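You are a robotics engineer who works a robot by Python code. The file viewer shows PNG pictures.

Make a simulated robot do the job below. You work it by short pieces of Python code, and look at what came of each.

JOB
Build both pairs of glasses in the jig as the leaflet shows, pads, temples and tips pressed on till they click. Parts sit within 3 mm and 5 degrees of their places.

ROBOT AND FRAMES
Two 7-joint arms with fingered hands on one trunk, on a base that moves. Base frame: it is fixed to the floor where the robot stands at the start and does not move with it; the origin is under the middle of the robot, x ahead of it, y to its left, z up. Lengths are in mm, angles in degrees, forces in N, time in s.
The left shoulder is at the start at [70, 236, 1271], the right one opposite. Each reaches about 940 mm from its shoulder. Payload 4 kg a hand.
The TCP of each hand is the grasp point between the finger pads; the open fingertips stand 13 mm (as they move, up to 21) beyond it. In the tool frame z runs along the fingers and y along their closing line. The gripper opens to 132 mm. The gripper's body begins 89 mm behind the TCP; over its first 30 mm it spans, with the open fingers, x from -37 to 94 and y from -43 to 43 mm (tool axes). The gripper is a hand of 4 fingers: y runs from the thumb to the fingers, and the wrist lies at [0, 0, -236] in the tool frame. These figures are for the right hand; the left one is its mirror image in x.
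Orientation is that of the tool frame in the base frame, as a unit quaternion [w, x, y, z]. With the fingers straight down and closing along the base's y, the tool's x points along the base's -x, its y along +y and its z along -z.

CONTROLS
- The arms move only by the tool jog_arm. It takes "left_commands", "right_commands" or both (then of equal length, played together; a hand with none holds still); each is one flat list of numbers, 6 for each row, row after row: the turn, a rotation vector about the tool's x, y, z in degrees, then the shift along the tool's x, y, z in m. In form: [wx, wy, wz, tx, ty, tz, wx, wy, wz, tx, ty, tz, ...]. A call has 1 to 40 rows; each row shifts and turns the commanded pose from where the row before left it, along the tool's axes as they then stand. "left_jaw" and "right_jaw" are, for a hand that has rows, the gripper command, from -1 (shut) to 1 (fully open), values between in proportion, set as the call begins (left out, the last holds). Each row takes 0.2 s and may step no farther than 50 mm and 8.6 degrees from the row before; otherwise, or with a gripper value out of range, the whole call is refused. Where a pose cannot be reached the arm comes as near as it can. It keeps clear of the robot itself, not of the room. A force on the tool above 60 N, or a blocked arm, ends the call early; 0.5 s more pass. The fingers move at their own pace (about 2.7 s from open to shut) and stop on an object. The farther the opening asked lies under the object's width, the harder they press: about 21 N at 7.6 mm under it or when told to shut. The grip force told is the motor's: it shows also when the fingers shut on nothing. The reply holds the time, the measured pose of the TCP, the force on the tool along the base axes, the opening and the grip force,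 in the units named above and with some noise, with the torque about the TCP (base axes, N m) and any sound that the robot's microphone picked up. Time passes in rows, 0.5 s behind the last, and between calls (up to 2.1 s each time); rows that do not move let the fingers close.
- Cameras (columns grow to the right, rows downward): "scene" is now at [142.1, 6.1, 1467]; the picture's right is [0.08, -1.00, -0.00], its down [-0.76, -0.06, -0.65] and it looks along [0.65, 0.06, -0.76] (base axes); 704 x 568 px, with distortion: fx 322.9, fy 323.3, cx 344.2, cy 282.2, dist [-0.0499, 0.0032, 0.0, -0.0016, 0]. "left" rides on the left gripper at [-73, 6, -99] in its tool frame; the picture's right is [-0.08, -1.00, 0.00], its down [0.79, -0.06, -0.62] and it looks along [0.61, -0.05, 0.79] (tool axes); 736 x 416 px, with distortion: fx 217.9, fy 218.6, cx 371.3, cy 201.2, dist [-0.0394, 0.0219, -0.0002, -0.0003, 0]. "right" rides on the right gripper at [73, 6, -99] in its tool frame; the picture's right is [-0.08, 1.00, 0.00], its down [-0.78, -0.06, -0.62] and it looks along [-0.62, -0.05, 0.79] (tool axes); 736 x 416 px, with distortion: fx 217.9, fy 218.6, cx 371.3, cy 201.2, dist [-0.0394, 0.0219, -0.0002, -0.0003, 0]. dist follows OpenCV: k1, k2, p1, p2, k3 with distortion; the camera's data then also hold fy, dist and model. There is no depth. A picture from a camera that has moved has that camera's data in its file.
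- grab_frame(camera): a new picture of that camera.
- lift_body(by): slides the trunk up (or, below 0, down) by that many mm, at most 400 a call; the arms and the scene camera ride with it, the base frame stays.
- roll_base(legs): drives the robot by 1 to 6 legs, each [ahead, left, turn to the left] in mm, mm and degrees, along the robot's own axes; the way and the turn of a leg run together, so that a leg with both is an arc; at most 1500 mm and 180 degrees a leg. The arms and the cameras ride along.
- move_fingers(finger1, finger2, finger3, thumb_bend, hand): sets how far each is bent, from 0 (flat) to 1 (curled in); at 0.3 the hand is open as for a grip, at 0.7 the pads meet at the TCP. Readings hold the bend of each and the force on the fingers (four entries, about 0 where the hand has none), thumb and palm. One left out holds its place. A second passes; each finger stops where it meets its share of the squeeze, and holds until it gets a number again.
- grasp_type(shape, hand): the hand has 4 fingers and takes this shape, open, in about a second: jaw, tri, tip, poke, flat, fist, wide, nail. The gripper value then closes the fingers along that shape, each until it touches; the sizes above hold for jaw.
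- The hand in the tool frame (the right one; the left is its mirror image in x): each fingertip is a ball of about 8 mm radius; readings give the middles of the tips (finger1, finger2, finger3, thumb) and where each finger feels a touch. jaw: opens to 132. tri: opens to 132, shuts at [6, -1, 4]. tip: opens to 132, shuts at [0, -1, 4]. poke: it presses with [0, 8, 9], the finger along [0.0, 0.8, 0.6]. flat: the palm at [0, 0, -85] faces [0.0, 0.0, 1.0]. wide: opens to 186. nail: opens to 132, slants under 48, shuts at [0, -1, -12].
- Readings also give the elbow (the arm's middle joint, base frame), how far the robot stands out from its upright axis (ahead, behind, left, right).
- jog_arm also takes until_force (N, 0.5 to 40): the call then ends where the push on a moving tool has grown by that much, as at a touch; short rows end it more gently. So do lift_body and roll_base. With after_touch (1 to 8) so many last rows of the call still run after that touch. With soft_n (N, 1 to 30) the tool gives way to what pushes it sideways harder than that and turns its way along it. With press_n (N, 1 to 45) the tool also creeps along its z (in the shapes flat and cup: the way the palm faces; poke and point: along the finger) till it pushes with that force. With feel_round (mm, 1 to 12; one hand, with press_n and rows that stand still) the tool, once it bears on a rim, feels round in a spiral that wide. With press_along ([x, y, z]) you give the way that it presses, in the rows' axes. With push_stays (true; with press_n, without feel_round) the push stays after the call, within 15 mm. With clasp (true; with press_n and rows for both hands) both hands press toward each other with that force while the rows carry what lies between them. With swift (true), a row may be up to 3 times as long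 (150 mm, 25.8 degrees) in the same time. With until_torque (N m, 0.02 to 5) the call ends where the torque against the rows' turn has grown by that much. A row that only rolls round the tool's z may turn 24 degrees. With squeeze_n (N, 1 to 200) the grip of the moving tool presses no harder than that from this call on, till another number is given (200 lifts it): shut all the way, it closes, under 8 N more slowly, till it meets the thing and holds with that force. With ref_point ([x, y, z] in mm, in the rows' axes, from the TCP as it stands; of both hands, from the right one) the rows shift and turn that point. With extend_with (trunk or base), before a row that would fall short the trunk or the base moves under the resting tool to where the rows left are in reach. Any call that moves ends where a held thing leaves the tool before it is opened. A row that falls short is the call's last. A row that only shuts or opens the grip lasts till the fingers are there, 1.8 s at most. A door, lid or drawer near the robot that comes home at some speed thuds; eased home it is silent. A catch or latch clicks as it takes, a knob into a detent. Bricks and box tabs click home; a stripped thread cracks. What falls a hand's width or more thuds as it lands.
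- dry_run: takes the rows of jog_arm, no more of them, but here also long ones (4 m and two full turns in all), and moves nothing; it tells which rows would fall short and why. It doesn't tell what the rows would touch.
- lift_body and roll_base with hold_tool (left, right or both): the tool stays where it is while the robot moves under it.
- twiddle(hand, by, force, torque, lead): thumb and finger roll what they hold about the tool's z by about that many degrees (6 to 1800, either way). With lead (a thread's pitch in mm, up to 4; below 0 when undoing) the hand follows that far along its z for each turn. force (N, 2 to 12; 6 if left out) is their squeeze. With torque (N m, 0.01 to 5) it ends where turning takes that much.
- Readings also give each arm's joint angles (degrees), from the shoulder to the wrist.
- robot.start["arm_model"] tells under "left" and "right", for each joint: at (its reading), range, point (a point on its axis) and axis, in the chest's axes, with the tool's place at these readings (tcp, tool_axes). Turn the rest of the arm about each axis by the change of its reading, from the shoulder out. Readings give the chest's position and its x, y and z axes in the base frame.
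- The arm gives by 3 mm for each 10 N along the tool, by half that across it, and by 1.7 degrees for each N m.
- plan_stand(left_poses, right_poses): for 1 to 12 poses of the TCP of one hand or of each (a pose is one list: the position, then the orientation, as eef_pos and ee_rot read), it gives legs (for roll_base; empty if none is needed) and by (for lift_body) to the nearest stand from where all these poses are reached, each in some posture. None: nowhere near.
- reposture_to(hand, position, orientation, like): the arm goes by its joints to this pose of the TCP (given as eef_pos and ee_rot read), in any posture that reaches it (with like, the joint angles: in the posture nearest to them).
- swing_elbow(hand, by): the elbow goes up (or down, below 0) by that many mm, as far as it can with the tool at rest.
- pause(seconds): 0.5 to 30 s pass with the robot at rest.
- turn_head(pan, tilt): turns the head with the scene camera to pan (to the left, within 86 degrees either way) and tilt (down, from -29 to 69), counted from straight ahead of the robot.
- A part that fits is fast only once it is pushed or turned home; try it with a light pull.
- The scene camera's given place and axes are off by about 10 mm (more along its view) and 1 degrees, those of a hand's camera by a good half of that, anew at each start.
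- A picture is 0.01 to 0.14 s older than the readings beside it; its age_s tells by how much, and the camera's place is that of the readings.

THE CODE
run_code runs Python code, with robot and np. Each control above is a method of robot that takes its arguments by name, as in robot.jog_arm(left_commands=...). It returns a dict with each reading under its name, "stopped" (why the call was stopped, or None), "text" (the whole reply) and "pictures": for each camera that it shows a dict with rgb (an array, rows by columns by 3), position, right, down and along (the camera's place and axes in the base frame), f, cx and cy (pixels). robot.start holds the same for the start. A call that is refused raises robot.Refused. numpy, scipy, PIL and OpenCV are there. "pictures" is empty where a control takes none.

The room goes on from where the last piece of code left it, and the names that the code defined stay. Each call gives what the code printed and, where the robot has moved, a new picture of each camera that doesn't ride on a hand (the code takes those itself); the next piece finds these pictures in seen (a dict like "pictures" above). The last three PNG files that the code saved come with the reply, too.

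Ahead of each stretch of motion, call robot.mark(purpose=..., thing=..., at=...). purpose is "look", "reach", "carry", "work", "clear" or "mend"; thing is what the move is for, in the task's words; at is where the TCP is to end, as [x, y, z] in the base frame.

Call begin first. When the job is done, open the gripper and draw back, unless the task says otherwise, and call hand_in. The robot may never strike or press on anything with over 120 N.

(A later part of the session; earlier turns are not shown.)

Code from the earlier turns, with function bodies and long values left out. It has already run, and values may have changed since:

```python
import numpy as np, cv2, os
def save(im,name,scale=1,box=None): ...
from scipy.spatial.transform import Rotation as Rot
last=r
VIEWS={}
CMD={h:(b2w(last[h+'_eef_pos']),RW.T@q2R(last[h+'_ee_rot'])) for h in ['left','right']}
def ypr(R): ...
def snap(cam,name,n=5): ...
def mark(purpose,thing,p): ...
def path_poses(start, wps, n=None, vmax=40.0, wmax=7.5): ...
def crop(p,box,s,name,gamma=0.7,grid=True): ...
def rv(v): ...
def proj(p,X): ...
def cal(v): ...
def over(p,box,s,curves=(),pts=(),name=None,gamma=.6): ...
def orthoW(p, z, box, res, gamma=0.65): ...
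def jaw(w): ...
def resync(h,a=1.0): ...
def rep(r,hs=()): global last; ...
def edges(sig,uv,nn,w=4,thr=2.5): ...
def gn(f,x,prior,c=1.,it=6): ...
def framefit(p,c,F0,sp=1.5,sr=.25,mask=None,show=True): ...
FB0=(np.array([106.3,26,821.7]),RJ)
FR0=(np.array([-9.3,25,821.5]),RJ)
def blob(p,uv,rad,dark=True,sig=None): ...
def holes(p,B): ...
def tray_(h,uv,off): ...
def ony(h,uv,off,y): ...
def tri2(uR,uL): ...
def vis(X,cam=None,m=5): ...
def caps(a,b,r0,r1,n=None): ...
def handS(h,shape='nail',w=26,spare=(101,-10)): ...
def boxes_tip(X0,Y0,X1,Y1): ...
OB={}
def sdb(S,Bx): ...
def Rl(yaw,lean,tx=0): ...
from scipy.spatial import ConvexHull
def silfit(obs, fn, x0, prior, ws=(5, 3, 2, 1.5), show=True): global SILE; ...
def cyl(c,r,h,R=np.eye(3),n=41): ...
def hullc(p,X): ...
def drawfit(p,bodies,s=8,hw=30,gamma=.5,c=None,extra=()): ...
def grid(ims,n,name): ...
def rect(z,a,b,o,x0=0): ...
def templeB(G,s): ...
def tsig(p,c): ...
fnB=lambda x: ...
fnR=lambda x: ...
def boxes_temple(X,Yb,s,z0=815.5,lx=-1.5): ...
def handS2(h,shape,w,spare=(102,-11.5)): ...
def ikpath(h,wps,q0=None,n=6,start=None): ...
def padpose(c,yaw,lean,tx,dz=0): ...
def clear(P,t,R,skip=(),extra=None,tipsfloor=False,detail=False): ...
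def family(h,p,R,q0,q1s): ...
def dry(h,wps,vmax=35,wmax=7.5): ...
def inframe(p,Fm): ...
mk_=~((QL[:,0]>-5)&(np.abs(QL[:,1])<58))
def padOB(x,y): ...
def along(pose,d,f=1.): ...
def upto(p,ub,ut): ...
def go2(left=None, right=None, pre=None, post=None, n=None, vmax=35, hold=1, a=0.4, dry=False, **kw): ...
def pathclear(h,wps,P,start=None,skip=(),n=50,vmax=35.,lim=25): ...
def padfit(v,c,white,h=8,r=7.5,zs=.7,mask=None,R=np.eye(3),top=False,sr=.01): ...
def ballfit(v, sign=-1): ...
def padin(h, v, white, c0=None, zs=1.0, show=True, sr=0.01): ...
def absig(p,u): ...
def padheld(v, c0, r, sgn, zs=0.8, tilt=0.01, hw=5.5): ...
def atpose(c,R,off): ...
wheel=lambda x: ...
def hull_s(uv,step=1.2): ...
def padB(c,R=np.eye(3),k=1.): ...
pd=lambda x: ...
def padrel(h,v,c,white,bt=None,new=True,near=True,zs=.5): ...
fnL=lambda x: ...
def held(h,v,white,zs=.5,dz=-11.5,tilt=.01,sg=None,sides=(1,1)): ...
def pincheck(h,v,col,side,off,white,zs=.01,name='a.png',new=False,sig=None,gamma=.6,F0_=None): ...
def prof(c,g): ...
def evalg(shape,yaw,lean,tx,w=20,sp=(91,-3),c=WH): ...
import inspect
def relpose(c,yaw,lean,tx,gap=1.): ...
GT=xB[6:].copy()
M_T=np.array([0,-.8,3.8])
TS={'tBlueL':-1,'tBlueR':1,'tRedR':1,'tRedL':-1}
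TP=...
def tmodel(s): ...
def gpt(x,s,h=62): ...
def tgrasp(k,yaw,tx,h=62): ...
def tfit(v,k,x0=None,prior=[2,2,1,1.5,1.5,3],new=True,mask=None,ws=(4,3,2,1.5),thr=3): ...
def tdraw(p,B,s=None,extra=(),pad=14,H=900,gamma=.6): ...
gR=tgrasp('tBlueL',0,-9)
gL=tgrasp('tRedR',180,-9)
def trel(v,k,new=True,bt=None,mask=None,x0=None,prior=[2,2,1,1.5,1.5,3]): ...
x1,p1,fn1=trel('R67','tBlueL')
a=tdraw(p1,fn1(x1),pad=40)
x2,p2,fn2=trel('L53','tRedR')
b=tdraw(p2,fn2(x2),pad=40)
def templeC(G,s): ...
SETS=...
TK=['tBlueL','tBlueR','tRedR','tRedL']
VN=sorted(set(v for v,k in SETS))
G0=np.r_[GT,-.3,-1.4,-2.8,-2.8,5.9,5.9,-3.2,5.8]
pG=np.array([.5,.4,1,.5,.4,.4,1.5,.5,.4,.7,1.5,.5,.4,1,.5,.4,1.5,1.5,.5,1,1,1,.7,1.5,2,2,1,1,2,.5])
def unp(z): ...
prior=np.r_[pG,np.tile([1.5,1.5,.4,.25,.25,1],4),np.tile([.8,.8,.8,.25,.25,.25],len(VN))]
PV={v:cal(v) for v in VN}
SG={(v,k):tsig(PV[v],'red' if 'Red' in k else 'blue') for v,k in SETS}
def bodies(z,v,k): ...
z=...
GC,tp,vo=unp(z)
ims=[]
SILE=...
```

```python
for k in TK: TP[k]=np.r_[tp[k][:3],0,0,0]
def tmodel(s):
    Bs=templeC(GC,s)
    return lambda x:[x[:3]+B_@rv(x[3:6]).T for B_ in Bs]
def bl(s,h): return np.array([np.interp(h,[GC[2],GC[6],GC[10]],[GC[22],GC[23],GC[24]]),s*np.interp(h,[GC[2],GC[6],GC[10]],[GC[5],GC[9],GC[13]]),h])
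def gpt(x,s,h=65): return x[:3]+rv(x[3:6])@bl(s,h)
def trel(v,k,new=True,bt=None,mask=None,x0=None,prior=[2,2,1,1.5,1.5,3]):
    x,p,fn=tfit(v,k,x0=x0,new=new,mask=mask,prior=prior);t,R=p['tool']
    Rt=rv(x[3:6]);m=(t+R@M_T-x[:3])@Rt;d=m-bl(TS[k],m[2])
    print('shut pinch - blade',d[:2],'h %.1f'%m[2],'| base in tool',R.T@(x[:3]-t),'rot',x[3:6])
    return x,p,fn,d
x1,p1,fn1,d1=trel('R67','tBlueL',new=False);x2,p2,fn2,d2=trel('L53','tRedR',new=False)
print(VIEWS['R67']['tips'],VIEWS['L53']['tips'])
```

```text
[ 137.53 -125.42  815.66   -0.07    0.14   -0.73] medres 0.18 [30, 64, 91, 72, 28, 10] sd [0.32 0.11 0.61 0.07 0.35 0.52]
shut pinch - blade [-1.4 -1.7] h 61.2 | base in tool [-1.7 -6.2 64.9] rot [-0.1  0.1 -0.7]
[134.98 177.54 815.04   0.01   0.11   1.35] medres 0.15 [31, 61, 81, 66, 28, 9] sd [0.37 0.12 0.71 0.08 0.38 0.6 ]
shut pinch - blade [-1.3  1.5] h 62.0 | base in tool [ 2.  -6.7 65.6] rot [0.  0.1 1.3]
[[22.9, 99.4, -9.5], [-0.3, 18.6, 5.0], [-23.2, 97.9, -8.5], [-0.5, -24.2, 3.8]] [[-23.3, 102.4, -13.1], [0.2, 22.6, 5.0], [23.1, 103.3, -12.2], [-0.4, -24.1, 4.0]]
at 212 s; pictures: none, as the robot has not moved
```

```python
def adj(h,d,R1=None):
    t0,R0=CMD[h];R1=R0 if R1 is None else R1
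    return (t0+R0@M_T+np.array(d,float)-R1@M_T,R1)
aR=adj('right',[1.0,1.0,3],CMD['right'][1]@rv([-2.5,0,0]));aL=adj('left',[1.0,-.9,3],CMD['left'][1]@rv([-2.5,0,0]))
print(ypr(aR[1]),ypr(aL[1]))
r=go2(left=aL,right=aR,n={'left':2,'right':2},hold=0,a=0)
x1,p1,fn1,d1=trel('R68','tBlueL');x2,p2,fn2,d2=trel('L54','tRedR')
if max(np.abs(d1[:2]).max(),np.abs(d2[:2]).max())<1.8:
    r=robot.jog_arm(left_commands=[0]*6*5,right_commands=[0]*6*5,left_jaw=-1,right_jaw=-1,squeeze_n=14);rep(r,('left','right'))
    for h in ['left','right']: print(r[h+'_finger forces'],r[h+'_fingertips'],r.get(h+'_touch'))
    x1,p1,fn1,d1=trel('R69','tBlueL');a=tdraw(p1,fn1(x1),pad=40);x2,p2,fn2,d2=trel('L55','tRedR');b=tdraw(p2,fn2(x2),pad=40);save(np.hstack([b,a]),'a.png')
```

```text
[ -0.1 -11.4  -0.1] [180.  -11.6   0. ]
rows {'left': 2, 'right': 2} every row is in reach
t 212.3 stopped None
  err [-0.1 -0.4 -0.4] [-359.9   -0.     0.1]
  left [134.1 179.6 883.7] [-179.9  -11.6    0.1] F [ 0.3 -0.6 -0.1] w 28.2 g 0.1 ff [0.0, 0.0, 0.1, 0.0, 0.0, 0.0] q [  97.   36. -117.   85.  -58.   15.   51.]
    tips [  0.2  22.6   5.   -0.4 -24.1   4. ] W [134.3 156.4 883.3 133.7 202.4 874.9] spare [102.4 -13.1 103.3 -12.2]
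  err [-0.2 -0.3  0.1] [-0.4  0.1  0.4]
  right [ 136.1 -128.4  884.2] [ -0.5 -11.3   0.3] F [-0.2 -0.1 -0.3] w 27.2 g 0.1 ff [0.0, 0.0, 0.0, 0.1, 0.0, 0.1] q [  98.   25. -118.   84.  -56.   15.   62.]
    tips [  0.2  20.6   4.3  -0.1 -23.5   3.7] W [ 136.1 -107.3  884.   135.9 -150.7  875.9] spare [102.7 -13.5  95.7  -7.5]
[ 137.73 -125.84  815.77    0.33    0.3    -0.29] medres 0.13 [33, 63, 87, 67, 28, 9] sd [0.33 0.11 0.65 0.07 0.34 0.51]
shut pinch - blade [-1.1  0.7] h 64.5 | base in tool [ -2.  -11.   67.5] rot [ 0.3  0.3 -0.3]
[135.23 176.35 815.06  -0.36   0.27  -0.11] medres 0.18 [33, 60, 78, 65, 26, 8] sd [0.39 0.13 0.76 0.08 0.37 0.61]
shut pinch - blade [-0.5 -0.1] h 64.8 | base in tool [  1.  -10.6  67.9] rot [-0.4  0.3 -0.1]
t 215.2 stopped None
  left [134.1 179.7 883.6] [-180.   -11.5    0.1] F [-0.8 -0.5  0.1] w 1.1 g 14.1
  right [ 136.2 -128.   884.1] [ -0.5 -11.4   0.3] F [0.4 0.8 0.4] w 1.5 g 14.5
[0.0, 12.9, 0.0, 0.0, 12.8, 0.0] [[-23.3, 78.8, 3.0], [-0.1, 8.8, 5.2], [23.3, 78.6, 2.8], [0.6, -8.8, 3.1]] [None, [0.5, 3.4, 4.3], None, [-0.7, -0.7, 4.0]]
[0.0, 12.8, 0.0, 0.0, 12.8, 0.1] [[22.3, 82.3, 2.6], [-0.1, 8.0, 4.6], [-23.1, 80.5, 3.0], [-0.5, -8.0, 3.4]] [None, [-0.3, 3.7, 3.8], None, [-0.1, -1.0, 3.4]]
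[ 137.86 -125.98  816.18   -3.28    0.55    0.31] medres 0.22 [27, 40, 79, 74, 28, 9] sd [0.4  0.13 0.79 0.11 0.4  0.71]
shut pinch - blade [-1.4 -2.9] h 63.8 | base in tool [ -2.  -11.4  67. ] rot [-3.3  0.6  0.3]
[135.45 176.34 815.1    1.91  -0.25  -3.56] medres 0.34 [25, 61, 73, 61, 27, 7] sd [0.44 0.16 0.8  0.11 0.43 0.87]
shut pinch - blade [-0.4  2.6] h 64.5 | base in tool [  1.2 -10.4  67.8] rot [ 1.9 -0.2 -3.6]
at 215 s; pictures: scene, a.png
```

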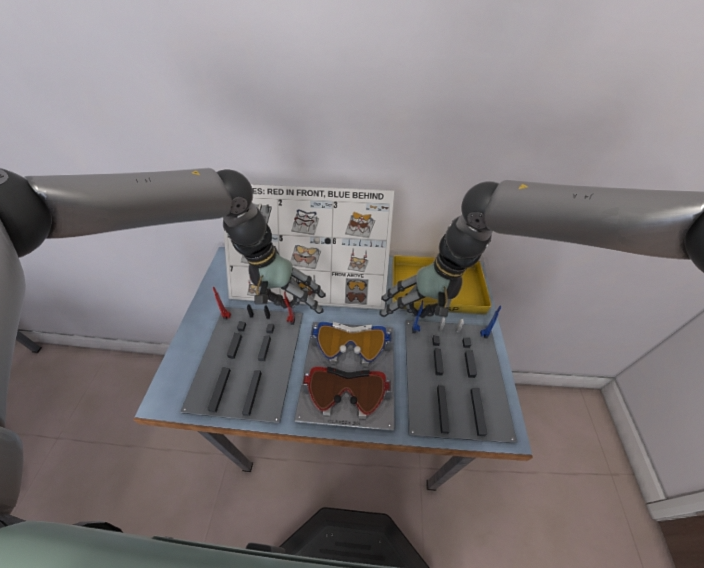

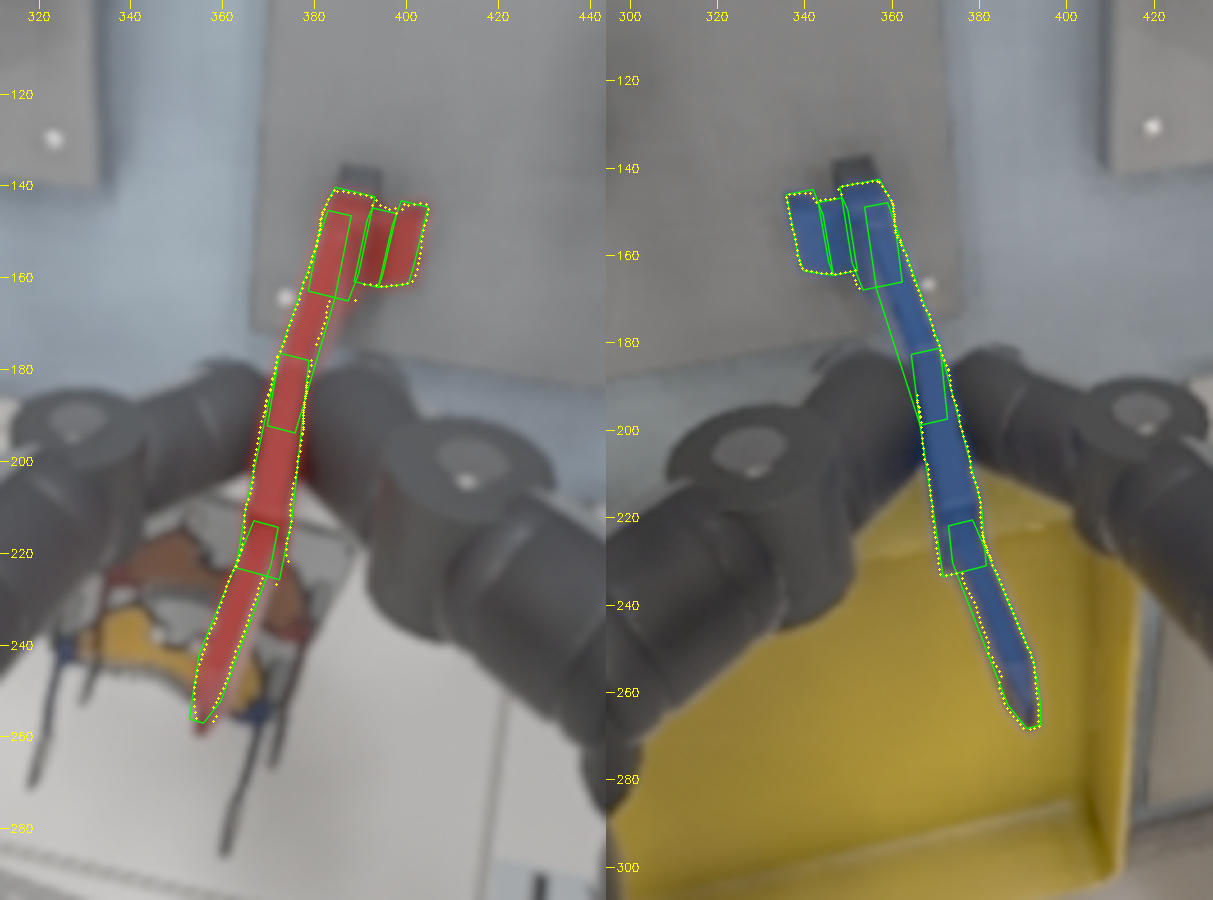

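```python
M_T=np.array([0,1.6,3.9])
for h in ['left','right']: resync(h,.5)
tL,RL_=CMD['left'];tR,RR_=CMD['right']
mark('carry','temples off their pegs',tL+[0,0,20])
r=go2(left=[(tL+[0,1.2,4],RL_),(tL+[0,1.2,20],RL_)],right=[(tR+[0,-1.6,4],RR_),(tR+[0,-1.6,20],RR_)],n={'left':5,'right':5},hold=1,until_force=9)
x1,p1,fn1,d1=trel('R70','tBlueL',x0=x1+[0,-1.6,19.5,0,0,0],prior=[3,3,1.5,3,3,4]);a=tdraw(p1,fn1(x1),pad=40)
x2,p2,fn2,d2=trel('L56','tRedR',x0=x2+[0,1.2,19.5,0,0,0],prior=[3,3,1.5,3,3,4]);b=tdraw(p2,fn2(x2),pad=40);save(np.hstack([b,a]),'a.png')
print(r.get('left_touch'),r.get('right_touch'))
```

```text
rows {'left': 5, 'right': 5} every row is in reach
t 216.6 stopped None
  err [-0.4  0.9 -0.2] [0.1 0.  0. ]
  left [133.8 182.  903.6] [-179.9  -11.5    0.1] F [ 0.  -0.1 -1.4] w 1.1 g 14.4 ff [0.1, 12.8, 0.1, 0.1, 12.9, 0.1] q [  99.   36. -116.   86.  -60.   16.   52.]
    tips [-0.1  8.8  5.2  0.6 -8.8  3.1] W [133.7 172.3 900.3 134.4 190.  898.8] spare [78.8  3.  78.6  2.8]
  err [-0.6 -0.1  0. ] [-0.1 -0.   0.1]
  right [ 135.7 -129.7  904.1] [ -0.5 -11.5   0.2] F [ 0.5 -0.5 -0.5] w 1.4 g 13.6 ff [0.0, 12.8, 0.0, 0.1, 12.8, 0.1] q [ 100.   26. -117.   85.  -57.   16.   62.]
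    tips [-0.1  8.   4.6 -0.5 -8.   3.4] W [ 135.8 -121.   901.1  136.1 -136.9  899.1] spare [79.5  3.7 76.9  3.3]
[ 136.94 -127.66  836.63   -3.28    0.34    2.18] medres 0.25 [25, 44, 84, 73, 29, 10] sd [0.41 0.14 0.81 0.11 0.41 0.85]
shut pinch - blade [-0.8 -0.5] h 63.8 | base in tool [ -1.5 -11.4  66.5] rot [-3.3  0.3  2.2]
[134.85 178.99 834.82   2.51   0.51  -6.36] medres 0.25 [29, 62, 78, 60, 24, 9] sd [0.5  0.16 0.99 0.1  0.44 0.68]
shut pinch - blade [-0.9  0.3] h 65.2 | base in tool [  0.9 -10.8  68. ] rot [ 2.5  0.5 -6.4]
[None, [0.3, 3.9, 4.6], None, [0.0, -0.7, 4.0]] [None, [-1.1, 3.1, 3.3], None, [0.1, -1.5, 3.5]]
at 217 s; pictures: scene, a.png
```

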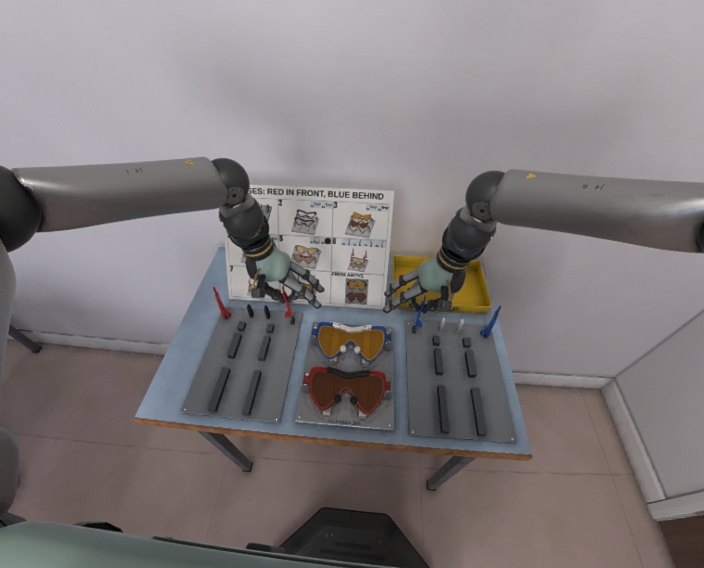

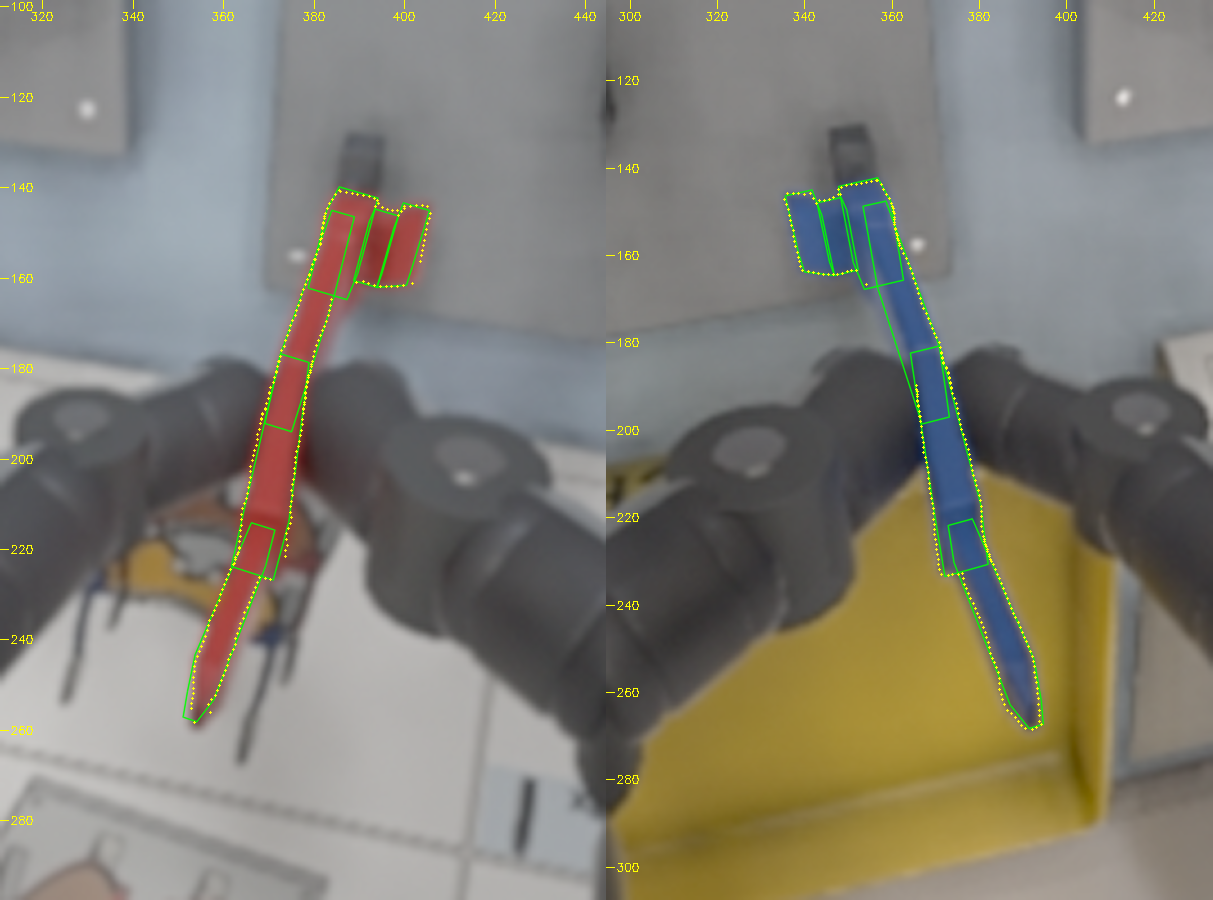

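```python
def tfit2(views,k,x0,prior=[3,3,1.5,3,3,4],thr=3,ws=(4,3,2,1.5),masks=None,name='a.png'):
    # first view is the holding hand's; the others get a free offset of about 1 mm
    col='red' if 'Red' in k else 'blue';fn=tmodel(TS[k]);P=[cal(v) for v in views];S=[tsig(p,col) for p in P];n=len(P)
    pr=np.r_[prior,[1.]*(3*(n-1))];z=np.zeros(len(pr));x0=np.array(x0,float)
    def bod(z,i): return [b+(z[3+3*i:6+3*i] if i else 0) for b in fn(x0+z[:6])]
    for w in ws:
        E=[]
        for i,p in enumerate(P):
            B=bod(z,i);UV=[proj(p,X) for X in B]
            for bi,(X,uv) in enumerate(zip(B,UV)):
                if ((X-p['position'])@p['along']).min()<8 or np.abs(uv).max()>1500: continue
                I,J,U,Nn=hull_s(uv);q=uv[I]*(1-U)+uv[J]*U;e,ok=edges(S[i],q,Nn,w,thr)
                for bj,uv2 in enumerate(UV):
                    if bj!=bi and np.abs(uv2).max()<1e4: eq=ConvexHull(uv2).equations;ok&=((q+Nn*1.0)@eq[:,:2].T+eq[:,2]).max(1)>0
                if masks and masks[i] is not None: ok&=masks[i](q,Nn,X[I]*(1-U)+X[J]*U)
                E.append((p,bi,I[ok],J[ok],U[ok],Nn[ok],e[ok],i))
        def f(z):
            BB=[bod(z,i) for i in range(n)]
            return np.concatenate([((proj(p,BB[i][bi][I]*(1-U)+BB[i][bi][J]*U)-e)*Nn).sum(1) for p,bi,I,J,U,Nn,e,i in E if len(I)])
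        z,r0,sd=gn(f,z,pr,c=w/4,it=4)
    global SILE;SILE=E;x=x0+z[:6]
    with np.printoptions(precision=2): print(k,x,'off',z[6:],'medres',round(np.median(np.abs(r0)),2),'sd',sd[:6])
    ims=[]
    for i,p in enumerate(P):
        im=tdraw(p,bod(z,i),pad=14,H=600);s=min(1,800/im.shape[1]);im=cv2.resize(im,None,fx=s,fy=s,interpolation=cv2.INTER_AREA);ims.append(np.vstack([im,np.zeros((600-len(im),im.shape[1],3),np.uint8)]))
    save(np.hstack(ims),name);t,R=P[0]['tool']
    return x,(R.T@(x[:3]-t),R.T@rv(x[3:]))
xb_,HB=tfit2(['R70','L56'],'tBlueL',x1,name='a.png')
xr_,HR=tfit2(['L56','R70'],'tRedR',np.r_[x2[:3],2.5,0,-2],name='b.png')
print(HB[0],HR[0])
save(np.hstack([crop(cal('L56'),[340,130,420,275],7,None,.7),crop(cal('R70'),[325,130,405,275],7,None,.7)]),'c.png')
```

```text
tBlueL [ 136.62 -127.71  837.44   -3.22   -0.03    2.17] off [ 0.22 -0.49  0.27] medres 0.21 sd [0.31 0.13 0.51 0.09 0.25 0.68]
tRedR [134.49 179.68 836.84   2.43  -0.2   -1.17] off [0.86 0.27 1.76] medres 0.25 sd [0.34 0.13 0.64 0.1  0.32 0.69]
[ -1.2 -11.3  65.7] [  0.6 -11.1  65.9]
at 217 s; pictures: a.png, b.png, c.png
```

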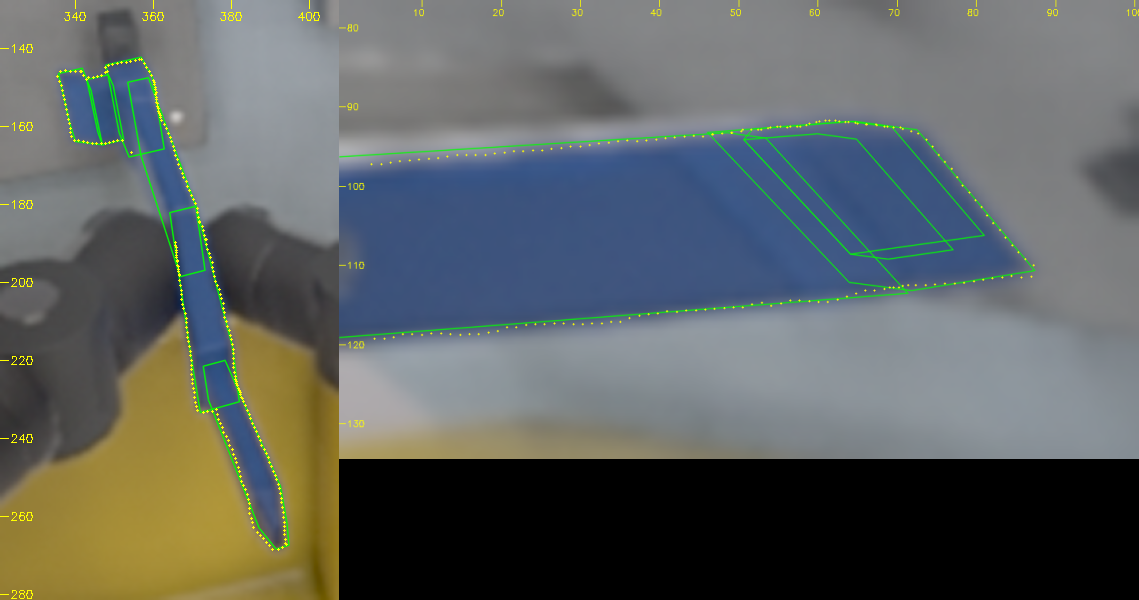

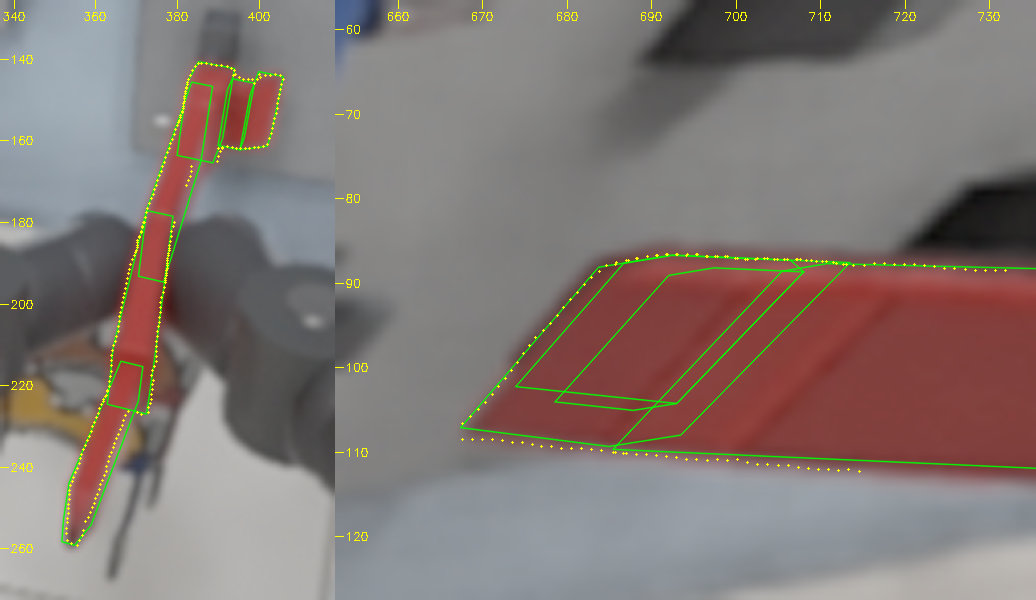

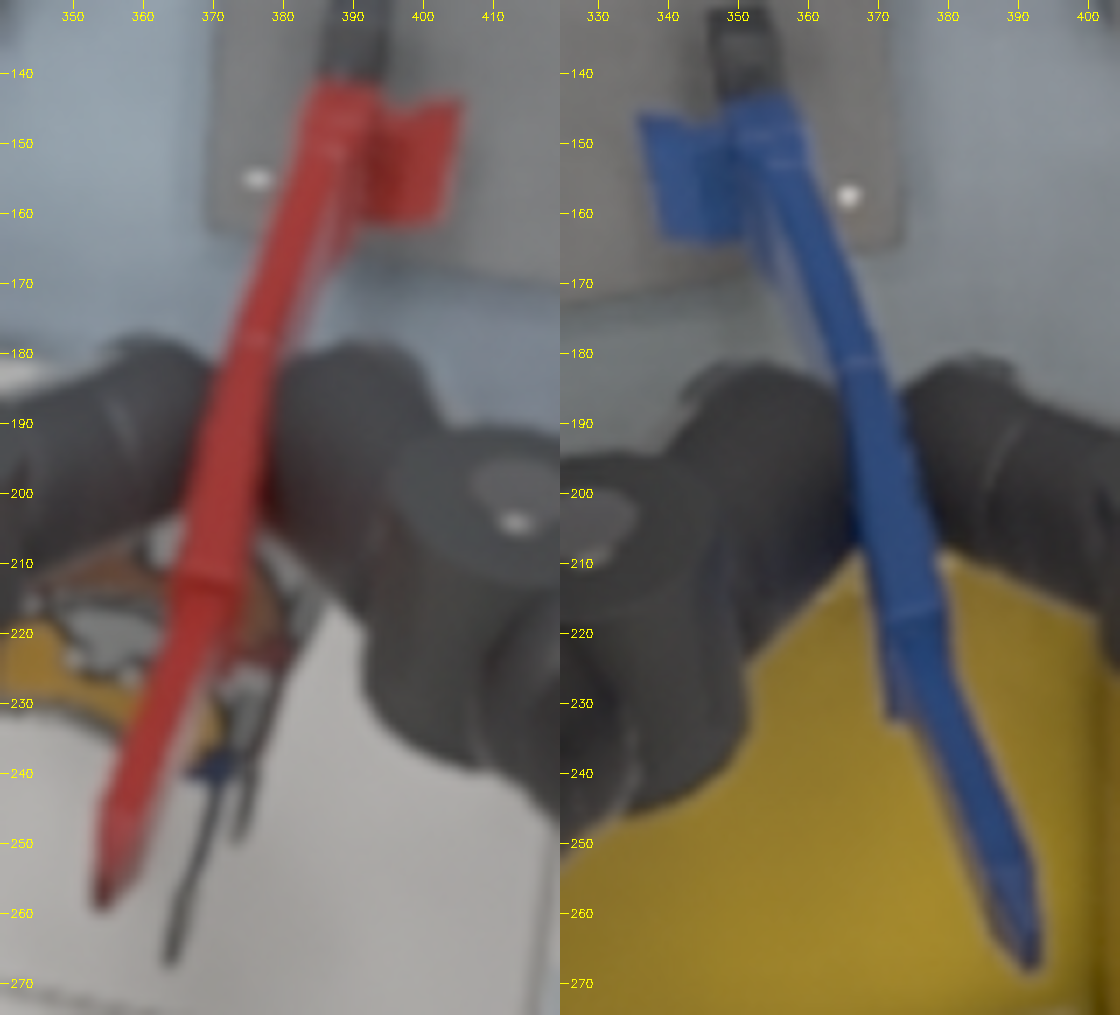

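```python
tL_,RL_=cal('L56')['tool'];tR_,RR_=cal('R70')['tool']
HOLD={'left':(np.array([.9,-10.9,66.9]),RL_.T@rv([2.4,0,-2.])),'right':(np.array([-1.6,-11.4,66.6]),RR_.T@rv([-3.25,.1,1.4]))}
def holdpose(h,c,Rp=np.eye(3)):
    o,Rh=HOLD[h];R_=Rp@Rh.T;return np.array(c,float)-R_@o,R_
OB.pop('tRedR',None);OB.pop('tBlueL',None)
OB['tBlueR']=boxes_temple(137.9,-302.8,1,lx=-3);OB['tRedL']=boxes_temple(133.9,353.2,-1,lx=-3)
E0={'redR':np.array([-31.3,-58.2,850.6]),'redL':np.array([-32.1,108.0,850.6]),'blueL':np.array([83.9,108.8,850.8]),'blueR':np.array([84.6,-57.4,850.8])}
def heldS(h,k,w=2,sp=(78,3)):
    P=handS2(h,'tip',w,sp);o,Rh=HOLD[h];s=TS[k]
    pts=[np.r_[o+Rh@(bl(s,z_) if z_>11 else [0,0,z_]),7.5 if z_<60 else 5] for z_ in range(4,113,6)]+[np.r_[o+Rh@[0,s*9,0],6]]
    P['part']=np.array(pts);return P
hv=holdpose('left',E0['redR']+[0,0,30]);print(hv[0],ypr(hv[1]))
t0,R0=CMD['left']
wL=[(t0+[-4,0,30],R0),(np.array([85,128,962.]),hv[1]),(np.array([-22,-30,965.]),hv[1]),hv]
PR=heldS('right','tBlueL');tr_,Rr_=CMD['right'];S_=np.vstack(list(PR.values()));S_=np.c_[tr_+S_[:,:3]@Rr_.T,S_[:,3]]
PLh=heldS('left','tRedR');pathclear('left',wL,PLh);ikpath('left',wL+[holdpose('left',E0['redR'])])
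def handgap(h,wps,P,So,n=40):
    S=np.vstack(list(P.values()));best=[]
    for p_,R_ in path_poses(CMD[h],wps,n):
        A=p_+S[:,:3]@R_.T;best.append((np.linalg.norm(A[:,None]-So[None,:,:3],axis=2)-S[:,3:]-So[:,3]).min())
    print('gap to the other hand',round(min(best),1))
handgap('left',wL,PLh,S_);dry('left',wL)
```

```text
[-32.5 -52.7 948.2] [-177.9  -13.9    0. ]
left clear: {'red': (16.3, 'part', 49)}
[130. 181. 934.] [-180.   -11.5    0.1] q [  99.   37. -111.   86.  -67.   16.   51.] err 0.0 margin 17
[ 85. 128. 962.] [-177.9  -13.9    0. ] q [ 102.   39. -109.  100.  -65.   14.   65.] err 0.0 margin 19
[-22. -30. 965.] [-177.9  -13.9    0. ] q [ 103.   21. -106.  115.  -61.    5.   96.] err 0.0 margin 23
[-32. -53. 948.] [-177.9  -13.9    0. ] q [ 101.   17. -106.  113.  -61.    3.   98.] err 0.0 margin 23
[-32. -53. 918.] [-177.9  -13.9    0. ] q [  96.   17. -106.  112.  -61.   -1.   95.] err 0.0 margin 23
gap to the other hand 45.0
12 every row is in reach
at 217 s; pictures: scene
```

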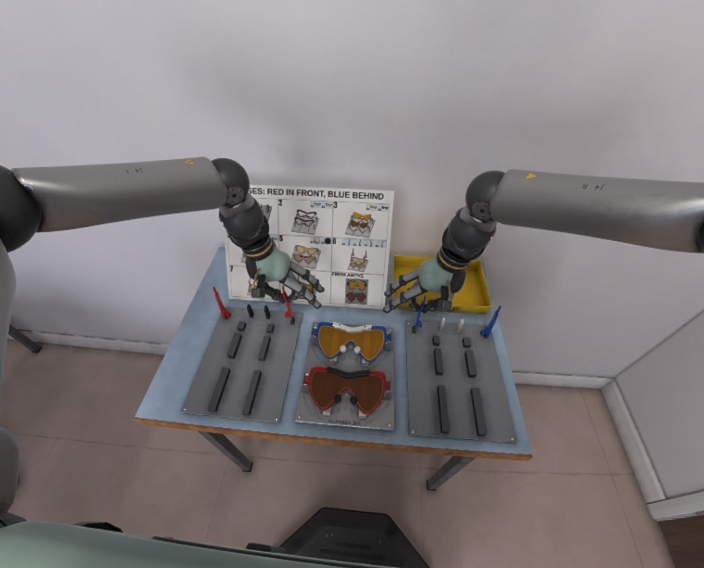

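```python
mark('carry','red right temple to the red frame',hv[0])
r=go2(left=wL,vmax=28,hold=1)
snap('left','L57',8);snap('right','R71',8)
p=cal('L57');t,R=p['tool'];o,Rh=HOLD['left']
xg=np.r_[t+R@o,Rot.from_matrix(R@Rh).as_rotvec(degrees=True)];print(xg)
u=np.round(proj(p,E0['redR'])[0]).astype(int)
a=crop(p,[u[0]-40,u[1]-30,u[0]+40,u[1]+50],11,None,.6)
save(a,'b.png');crop(cal('R71'),[0,0,736,416],1.6,'c.png',.7,False)
x,p,fn,d=trel('L57','tRedR',new=False,x0=xg,prior=[2,2,.3,2,2,3],mask=lambda q,Nn,X:np.ones(len(q),bool));save(tdraw(p,fn(x),pad=30),'a.png')
```

```text
rows {'left': 14} every row is in reach
t 220.0 stopped None
  err [-1.1 -1.3  0.5] [-0.1 -0.  -0.3]
  left [-33.6 -54.  948.7] [-178.   -14.    -0.2] F [-0.2 -0.2  0.6] w 1.1 g 14.0 ff [0.0, 12.8, 0.0, 0.1, 12.8, 0.0] q [ 100.   18. -105.  114.  -62.    2.   98.]
    tips [-0.1  8.8  5.2  0.6 -8.8  3.1] W [-33.3 -63.8 945.7 -33.2 -46.2 943.5] spare [78.8  3.  78.6  2.8]
[-32.7 -59.5 881.1  -0.    0.2  -0.1]
[-32.51 -59.19 881.09   0.05   0.37   0.24] medres 0.3 [22, 50, 75, 64, 20, 8] sd [0.32 0.15 0.29 0.09 0.26 0.86]
shut pinch - blade [-0.5 -0.1] h 64.2 | base in tool [  1.1 -11.2  66.8] rot [0.1 0.4 0.2]
at 220 s; pictures: scene, b.png, c.png, a.png
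```

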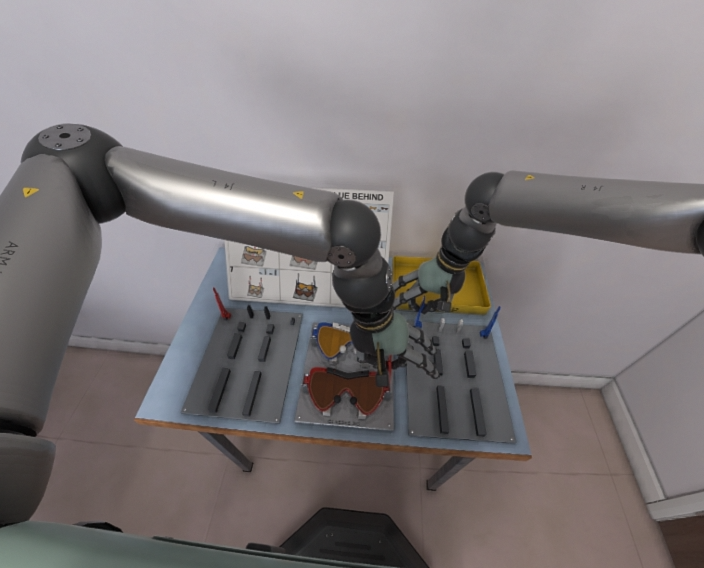

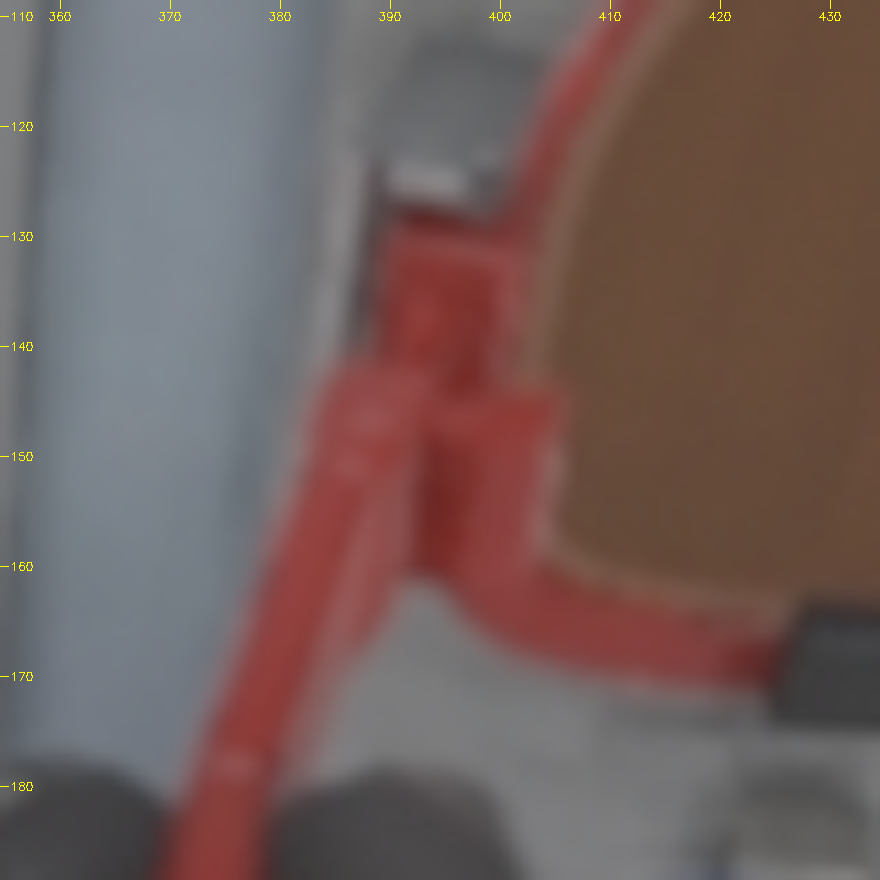

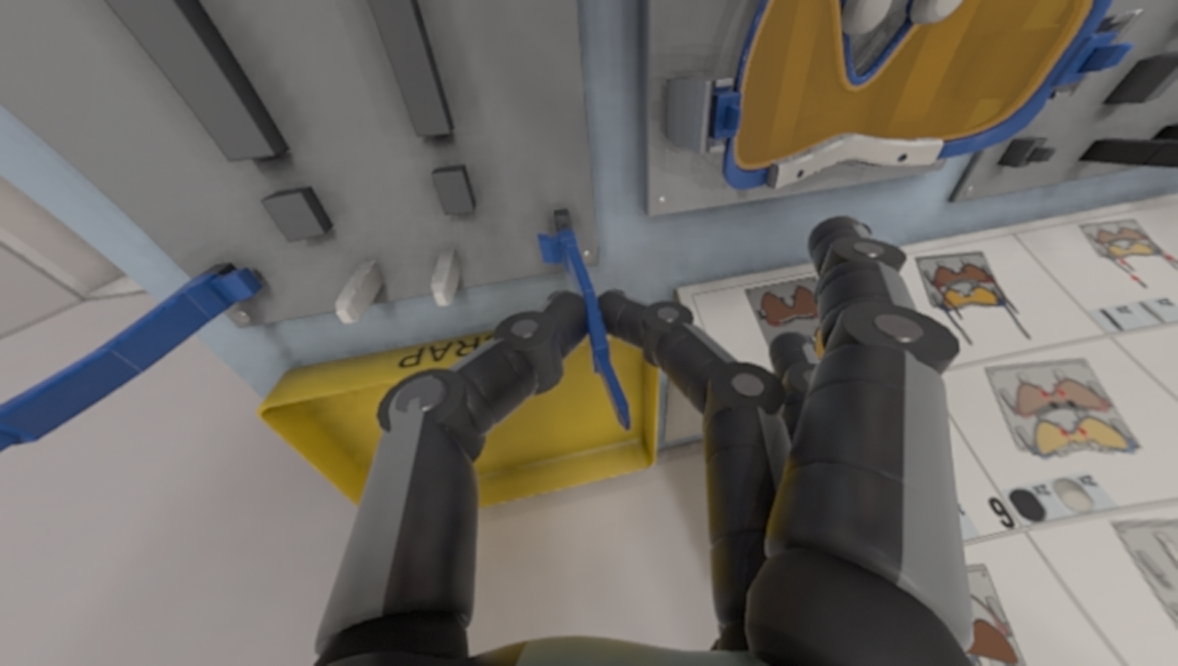

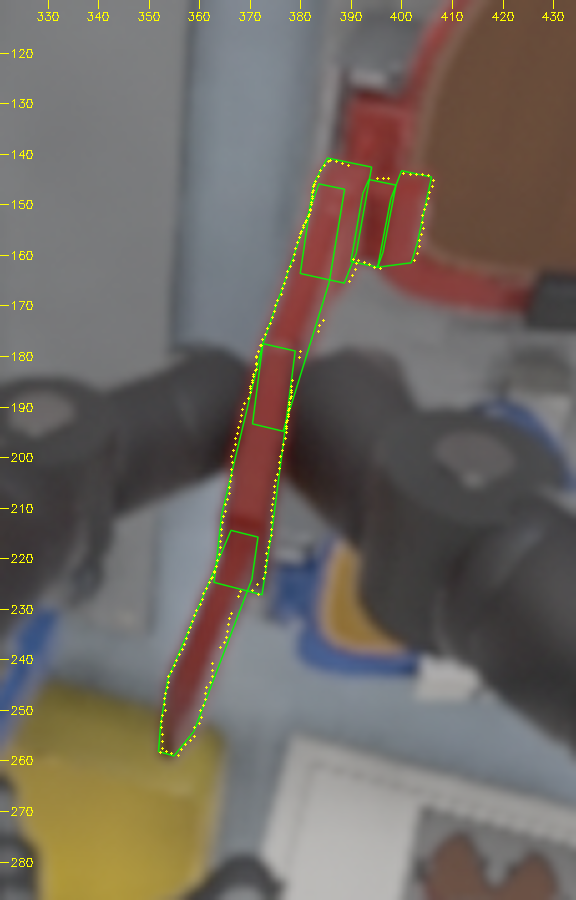

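```python
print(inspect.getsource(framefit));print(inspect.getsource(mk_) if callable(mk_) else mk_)
def loop(a,b,z,o=0,x0=0): return np.array([[x0+a,o+b,z],[x0+a,o-b,z],[x0-a,o-b,z],[x0-a,o+b,z],[x0+a,o+b,z]],float)
def ecurves(c,s): # s: inward sign
    return [c+loop(7.6,5.4,0,s*.7),c+loop(3.9,1.5,0),c+loop(2.6,.8,8.6)]
def eview(v,k,c=None,name='a.png',hw=16):
    p=cal(v);c=E0[k] if c is None else c;s=1 if k[-1]=='R' else -1;res=.04
    im=orthoW(p,c[2],(c[0]-hw,c[0]+hw,c[1]-hw,c[1]+hw),res,.6);im2=im.copy()
    for cv_,col in zip(ecurves(c,s),[(0,255,0),(0,255,255),(255,255,0)]):
        d=cv_-p['position'];q=p['position']+d*((c[2]-p['position'][2])/d[:,2])[:,None]
        uv=np.c_[(c[1]+hw-q[:,1])/res,(c[0]+hw-q[:,0])/res];cv2.polylines(im2,[np.round(uv*8).astype(np.int32)],False,col,1,cv2.LINE_AA,3)
    save(np.hstack([im,im2]),name)
Fm=framefit(cal('L57'),'red',FR0,mask=mk_,sr=.4);print(Fm[0]+Fm[1]@[-22.1,-83.2,28.8],Fm[0]+Fm[1]@[-22.1,83.2,28.8])
eview('L57','redR')
```

```text
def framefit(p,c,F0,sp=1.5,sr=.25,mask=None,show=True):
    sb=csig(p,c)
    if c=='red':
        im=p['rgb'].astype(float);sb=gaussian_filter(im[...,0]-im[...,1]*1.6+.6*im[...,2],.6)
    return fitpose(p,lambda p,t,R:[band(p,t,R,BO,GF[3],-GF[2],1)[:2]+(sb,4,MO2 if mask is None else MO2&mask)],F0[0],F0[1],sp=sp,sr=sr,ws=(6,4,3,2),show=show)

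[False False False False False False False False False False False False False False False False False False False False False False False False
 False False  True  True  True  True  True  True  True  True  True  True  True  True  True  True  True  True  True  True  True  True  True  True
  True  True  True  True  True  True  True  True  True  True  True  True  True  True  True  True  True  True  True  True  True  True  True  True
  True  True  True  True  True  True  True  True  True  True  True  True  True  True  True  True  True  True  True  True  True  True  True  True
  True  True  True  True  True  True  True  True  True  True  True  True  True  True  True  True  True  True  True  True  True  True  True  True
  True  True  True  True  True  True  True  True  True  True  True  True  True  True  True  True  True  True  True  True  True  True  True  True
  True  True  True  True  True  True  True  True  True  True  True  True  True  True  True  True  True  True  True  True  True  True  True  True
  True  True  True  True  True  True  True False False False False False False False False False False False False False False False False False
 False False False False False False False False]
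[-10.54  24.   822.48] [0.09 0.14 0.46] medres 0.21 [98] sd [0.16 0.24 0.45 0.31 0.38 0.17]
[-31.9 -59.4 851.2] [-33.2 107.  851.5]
at 220 s; pictures: a.png
```

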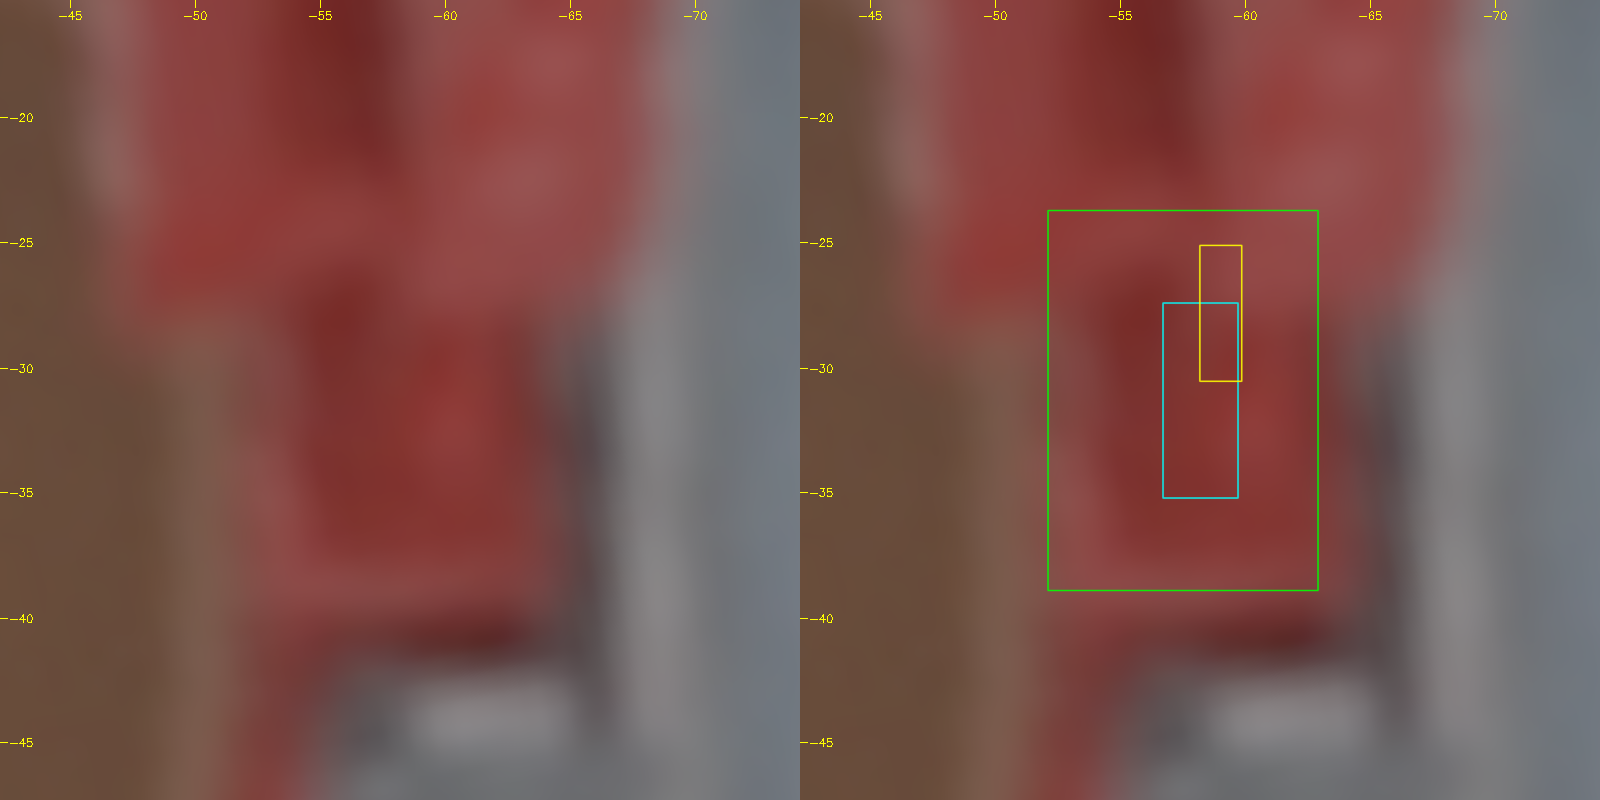

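```python
def tcheck(h,v,k,e,new=True,name='a.png',dz=.05):
    if new: snap(h,v,8)
    p=cal(v);t,R=p['tool'];o,Rh=HOLD[h];col='red' if 'Red' in k else 'blue';s=TS[k]
    xg=np.r_[t+R@o,Rot.from_matrix(R@Rh).as_rotvec(degrees=True)]
    Fm=framefit(p,col,FR0 if col=='red' else FB0,mask=mk_,sr=.4);ten=Fm[0]+Fm[1]@[-22.1,-s*83.2,28.8]
    zb=xg[2]
    x,p,fn=tfit(v,k,x0=xg,new=False,prior=[1.5,1.5,dz,2,2,3],mask=lambda q,Nn,X:(X[:,2]>zb+20)|((Nn[:,0]*(proj(p,xg[:3]+[0,-s,0])[0]-proj(p,xg[:3])[0])[0]>0)&(np.abs(Nn[:,0])>.7)))
    with np.printoptions(precision=2): print('tenon',ten,'| rigid - tenon',xg[:3]-ten,'| fit - tenon',x[:3]-ten,'rot',x[3:],'frame yaw',Rot.from_matrix(Fm[1]).as_rotvec(degrees=True)[2].round(2))
    u=np.round(proj(p,ten)[0]).astype(int);box=np.array([u[0]-26,u[1]-20,u[0]+26,u[1]+32])
    a=crop(p,box,14,None,.6);b=over(p,box,14,ecurves(ten,s)+[x[:3]+loop(GC[0],GC[1],0)@rv(x[3:]).T,x[:3]+loop(GC[0],GC[1],GC[2])@rv(x[3:]).T],gamma=.6)
    c=tdraw(p,fn(x),pad=12,H=len(a));save(np.hstack([a,b,c]),name)
    return x,ten
t0,R0=CMD['left']
tg=(t0+[.4,-.1,-18.5],R0)
r=go2(left=tg,n={'left':5},hold=1,a=0)
x,ten=tcheck('left','L58','tRedR','redR')
```

```text
rows {'left': 5} every row is in reach
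t 221.4 stopped None
  err [-0.5  1.   0.2] [-0.1  0.1 -0.2]
  left [-33.  -52.3 930. ] [-178.   -13.9   -0.2] F [0.9 0.2 0.3] w 1.0 g 13.6 ff [0.0, 12.9, 0.0, 0.1, 13.0, 0.0] q [  98.   18. -106.  113.  -61.   -0.   97.]
    tips [-0.1  8.6  5.4  0.6 -8.8  3.1] W [-32.8 -61.9 926.9 -32.7 -44.5 924.9] spare [77.9  4.2 78.8  4.2]
[-11.07  25.59 821.83] [0.1  0.21 0.46] medres 0.22 [98] sd [0.15 0.23 0.41 0.3  0.37 0.16]
[-31.97 -57.86 862.47  -0.06   0.43  -2.03] medres 0.3 [17, 56, 78, 65, 1, 0] sd [1.02 0.21 0.05 0.13 0.61 0.87]
tenon [-32.4  -57.83 850.57] | rigid - tenon [ 0.18  0.09 11.9 ] | fit - tenon [ 0.44 -0.03 11.9 ] rot [-0.06  0.43 -2.03] frame yaw 0.46
at 221 s; pictures: scene, a.png
```

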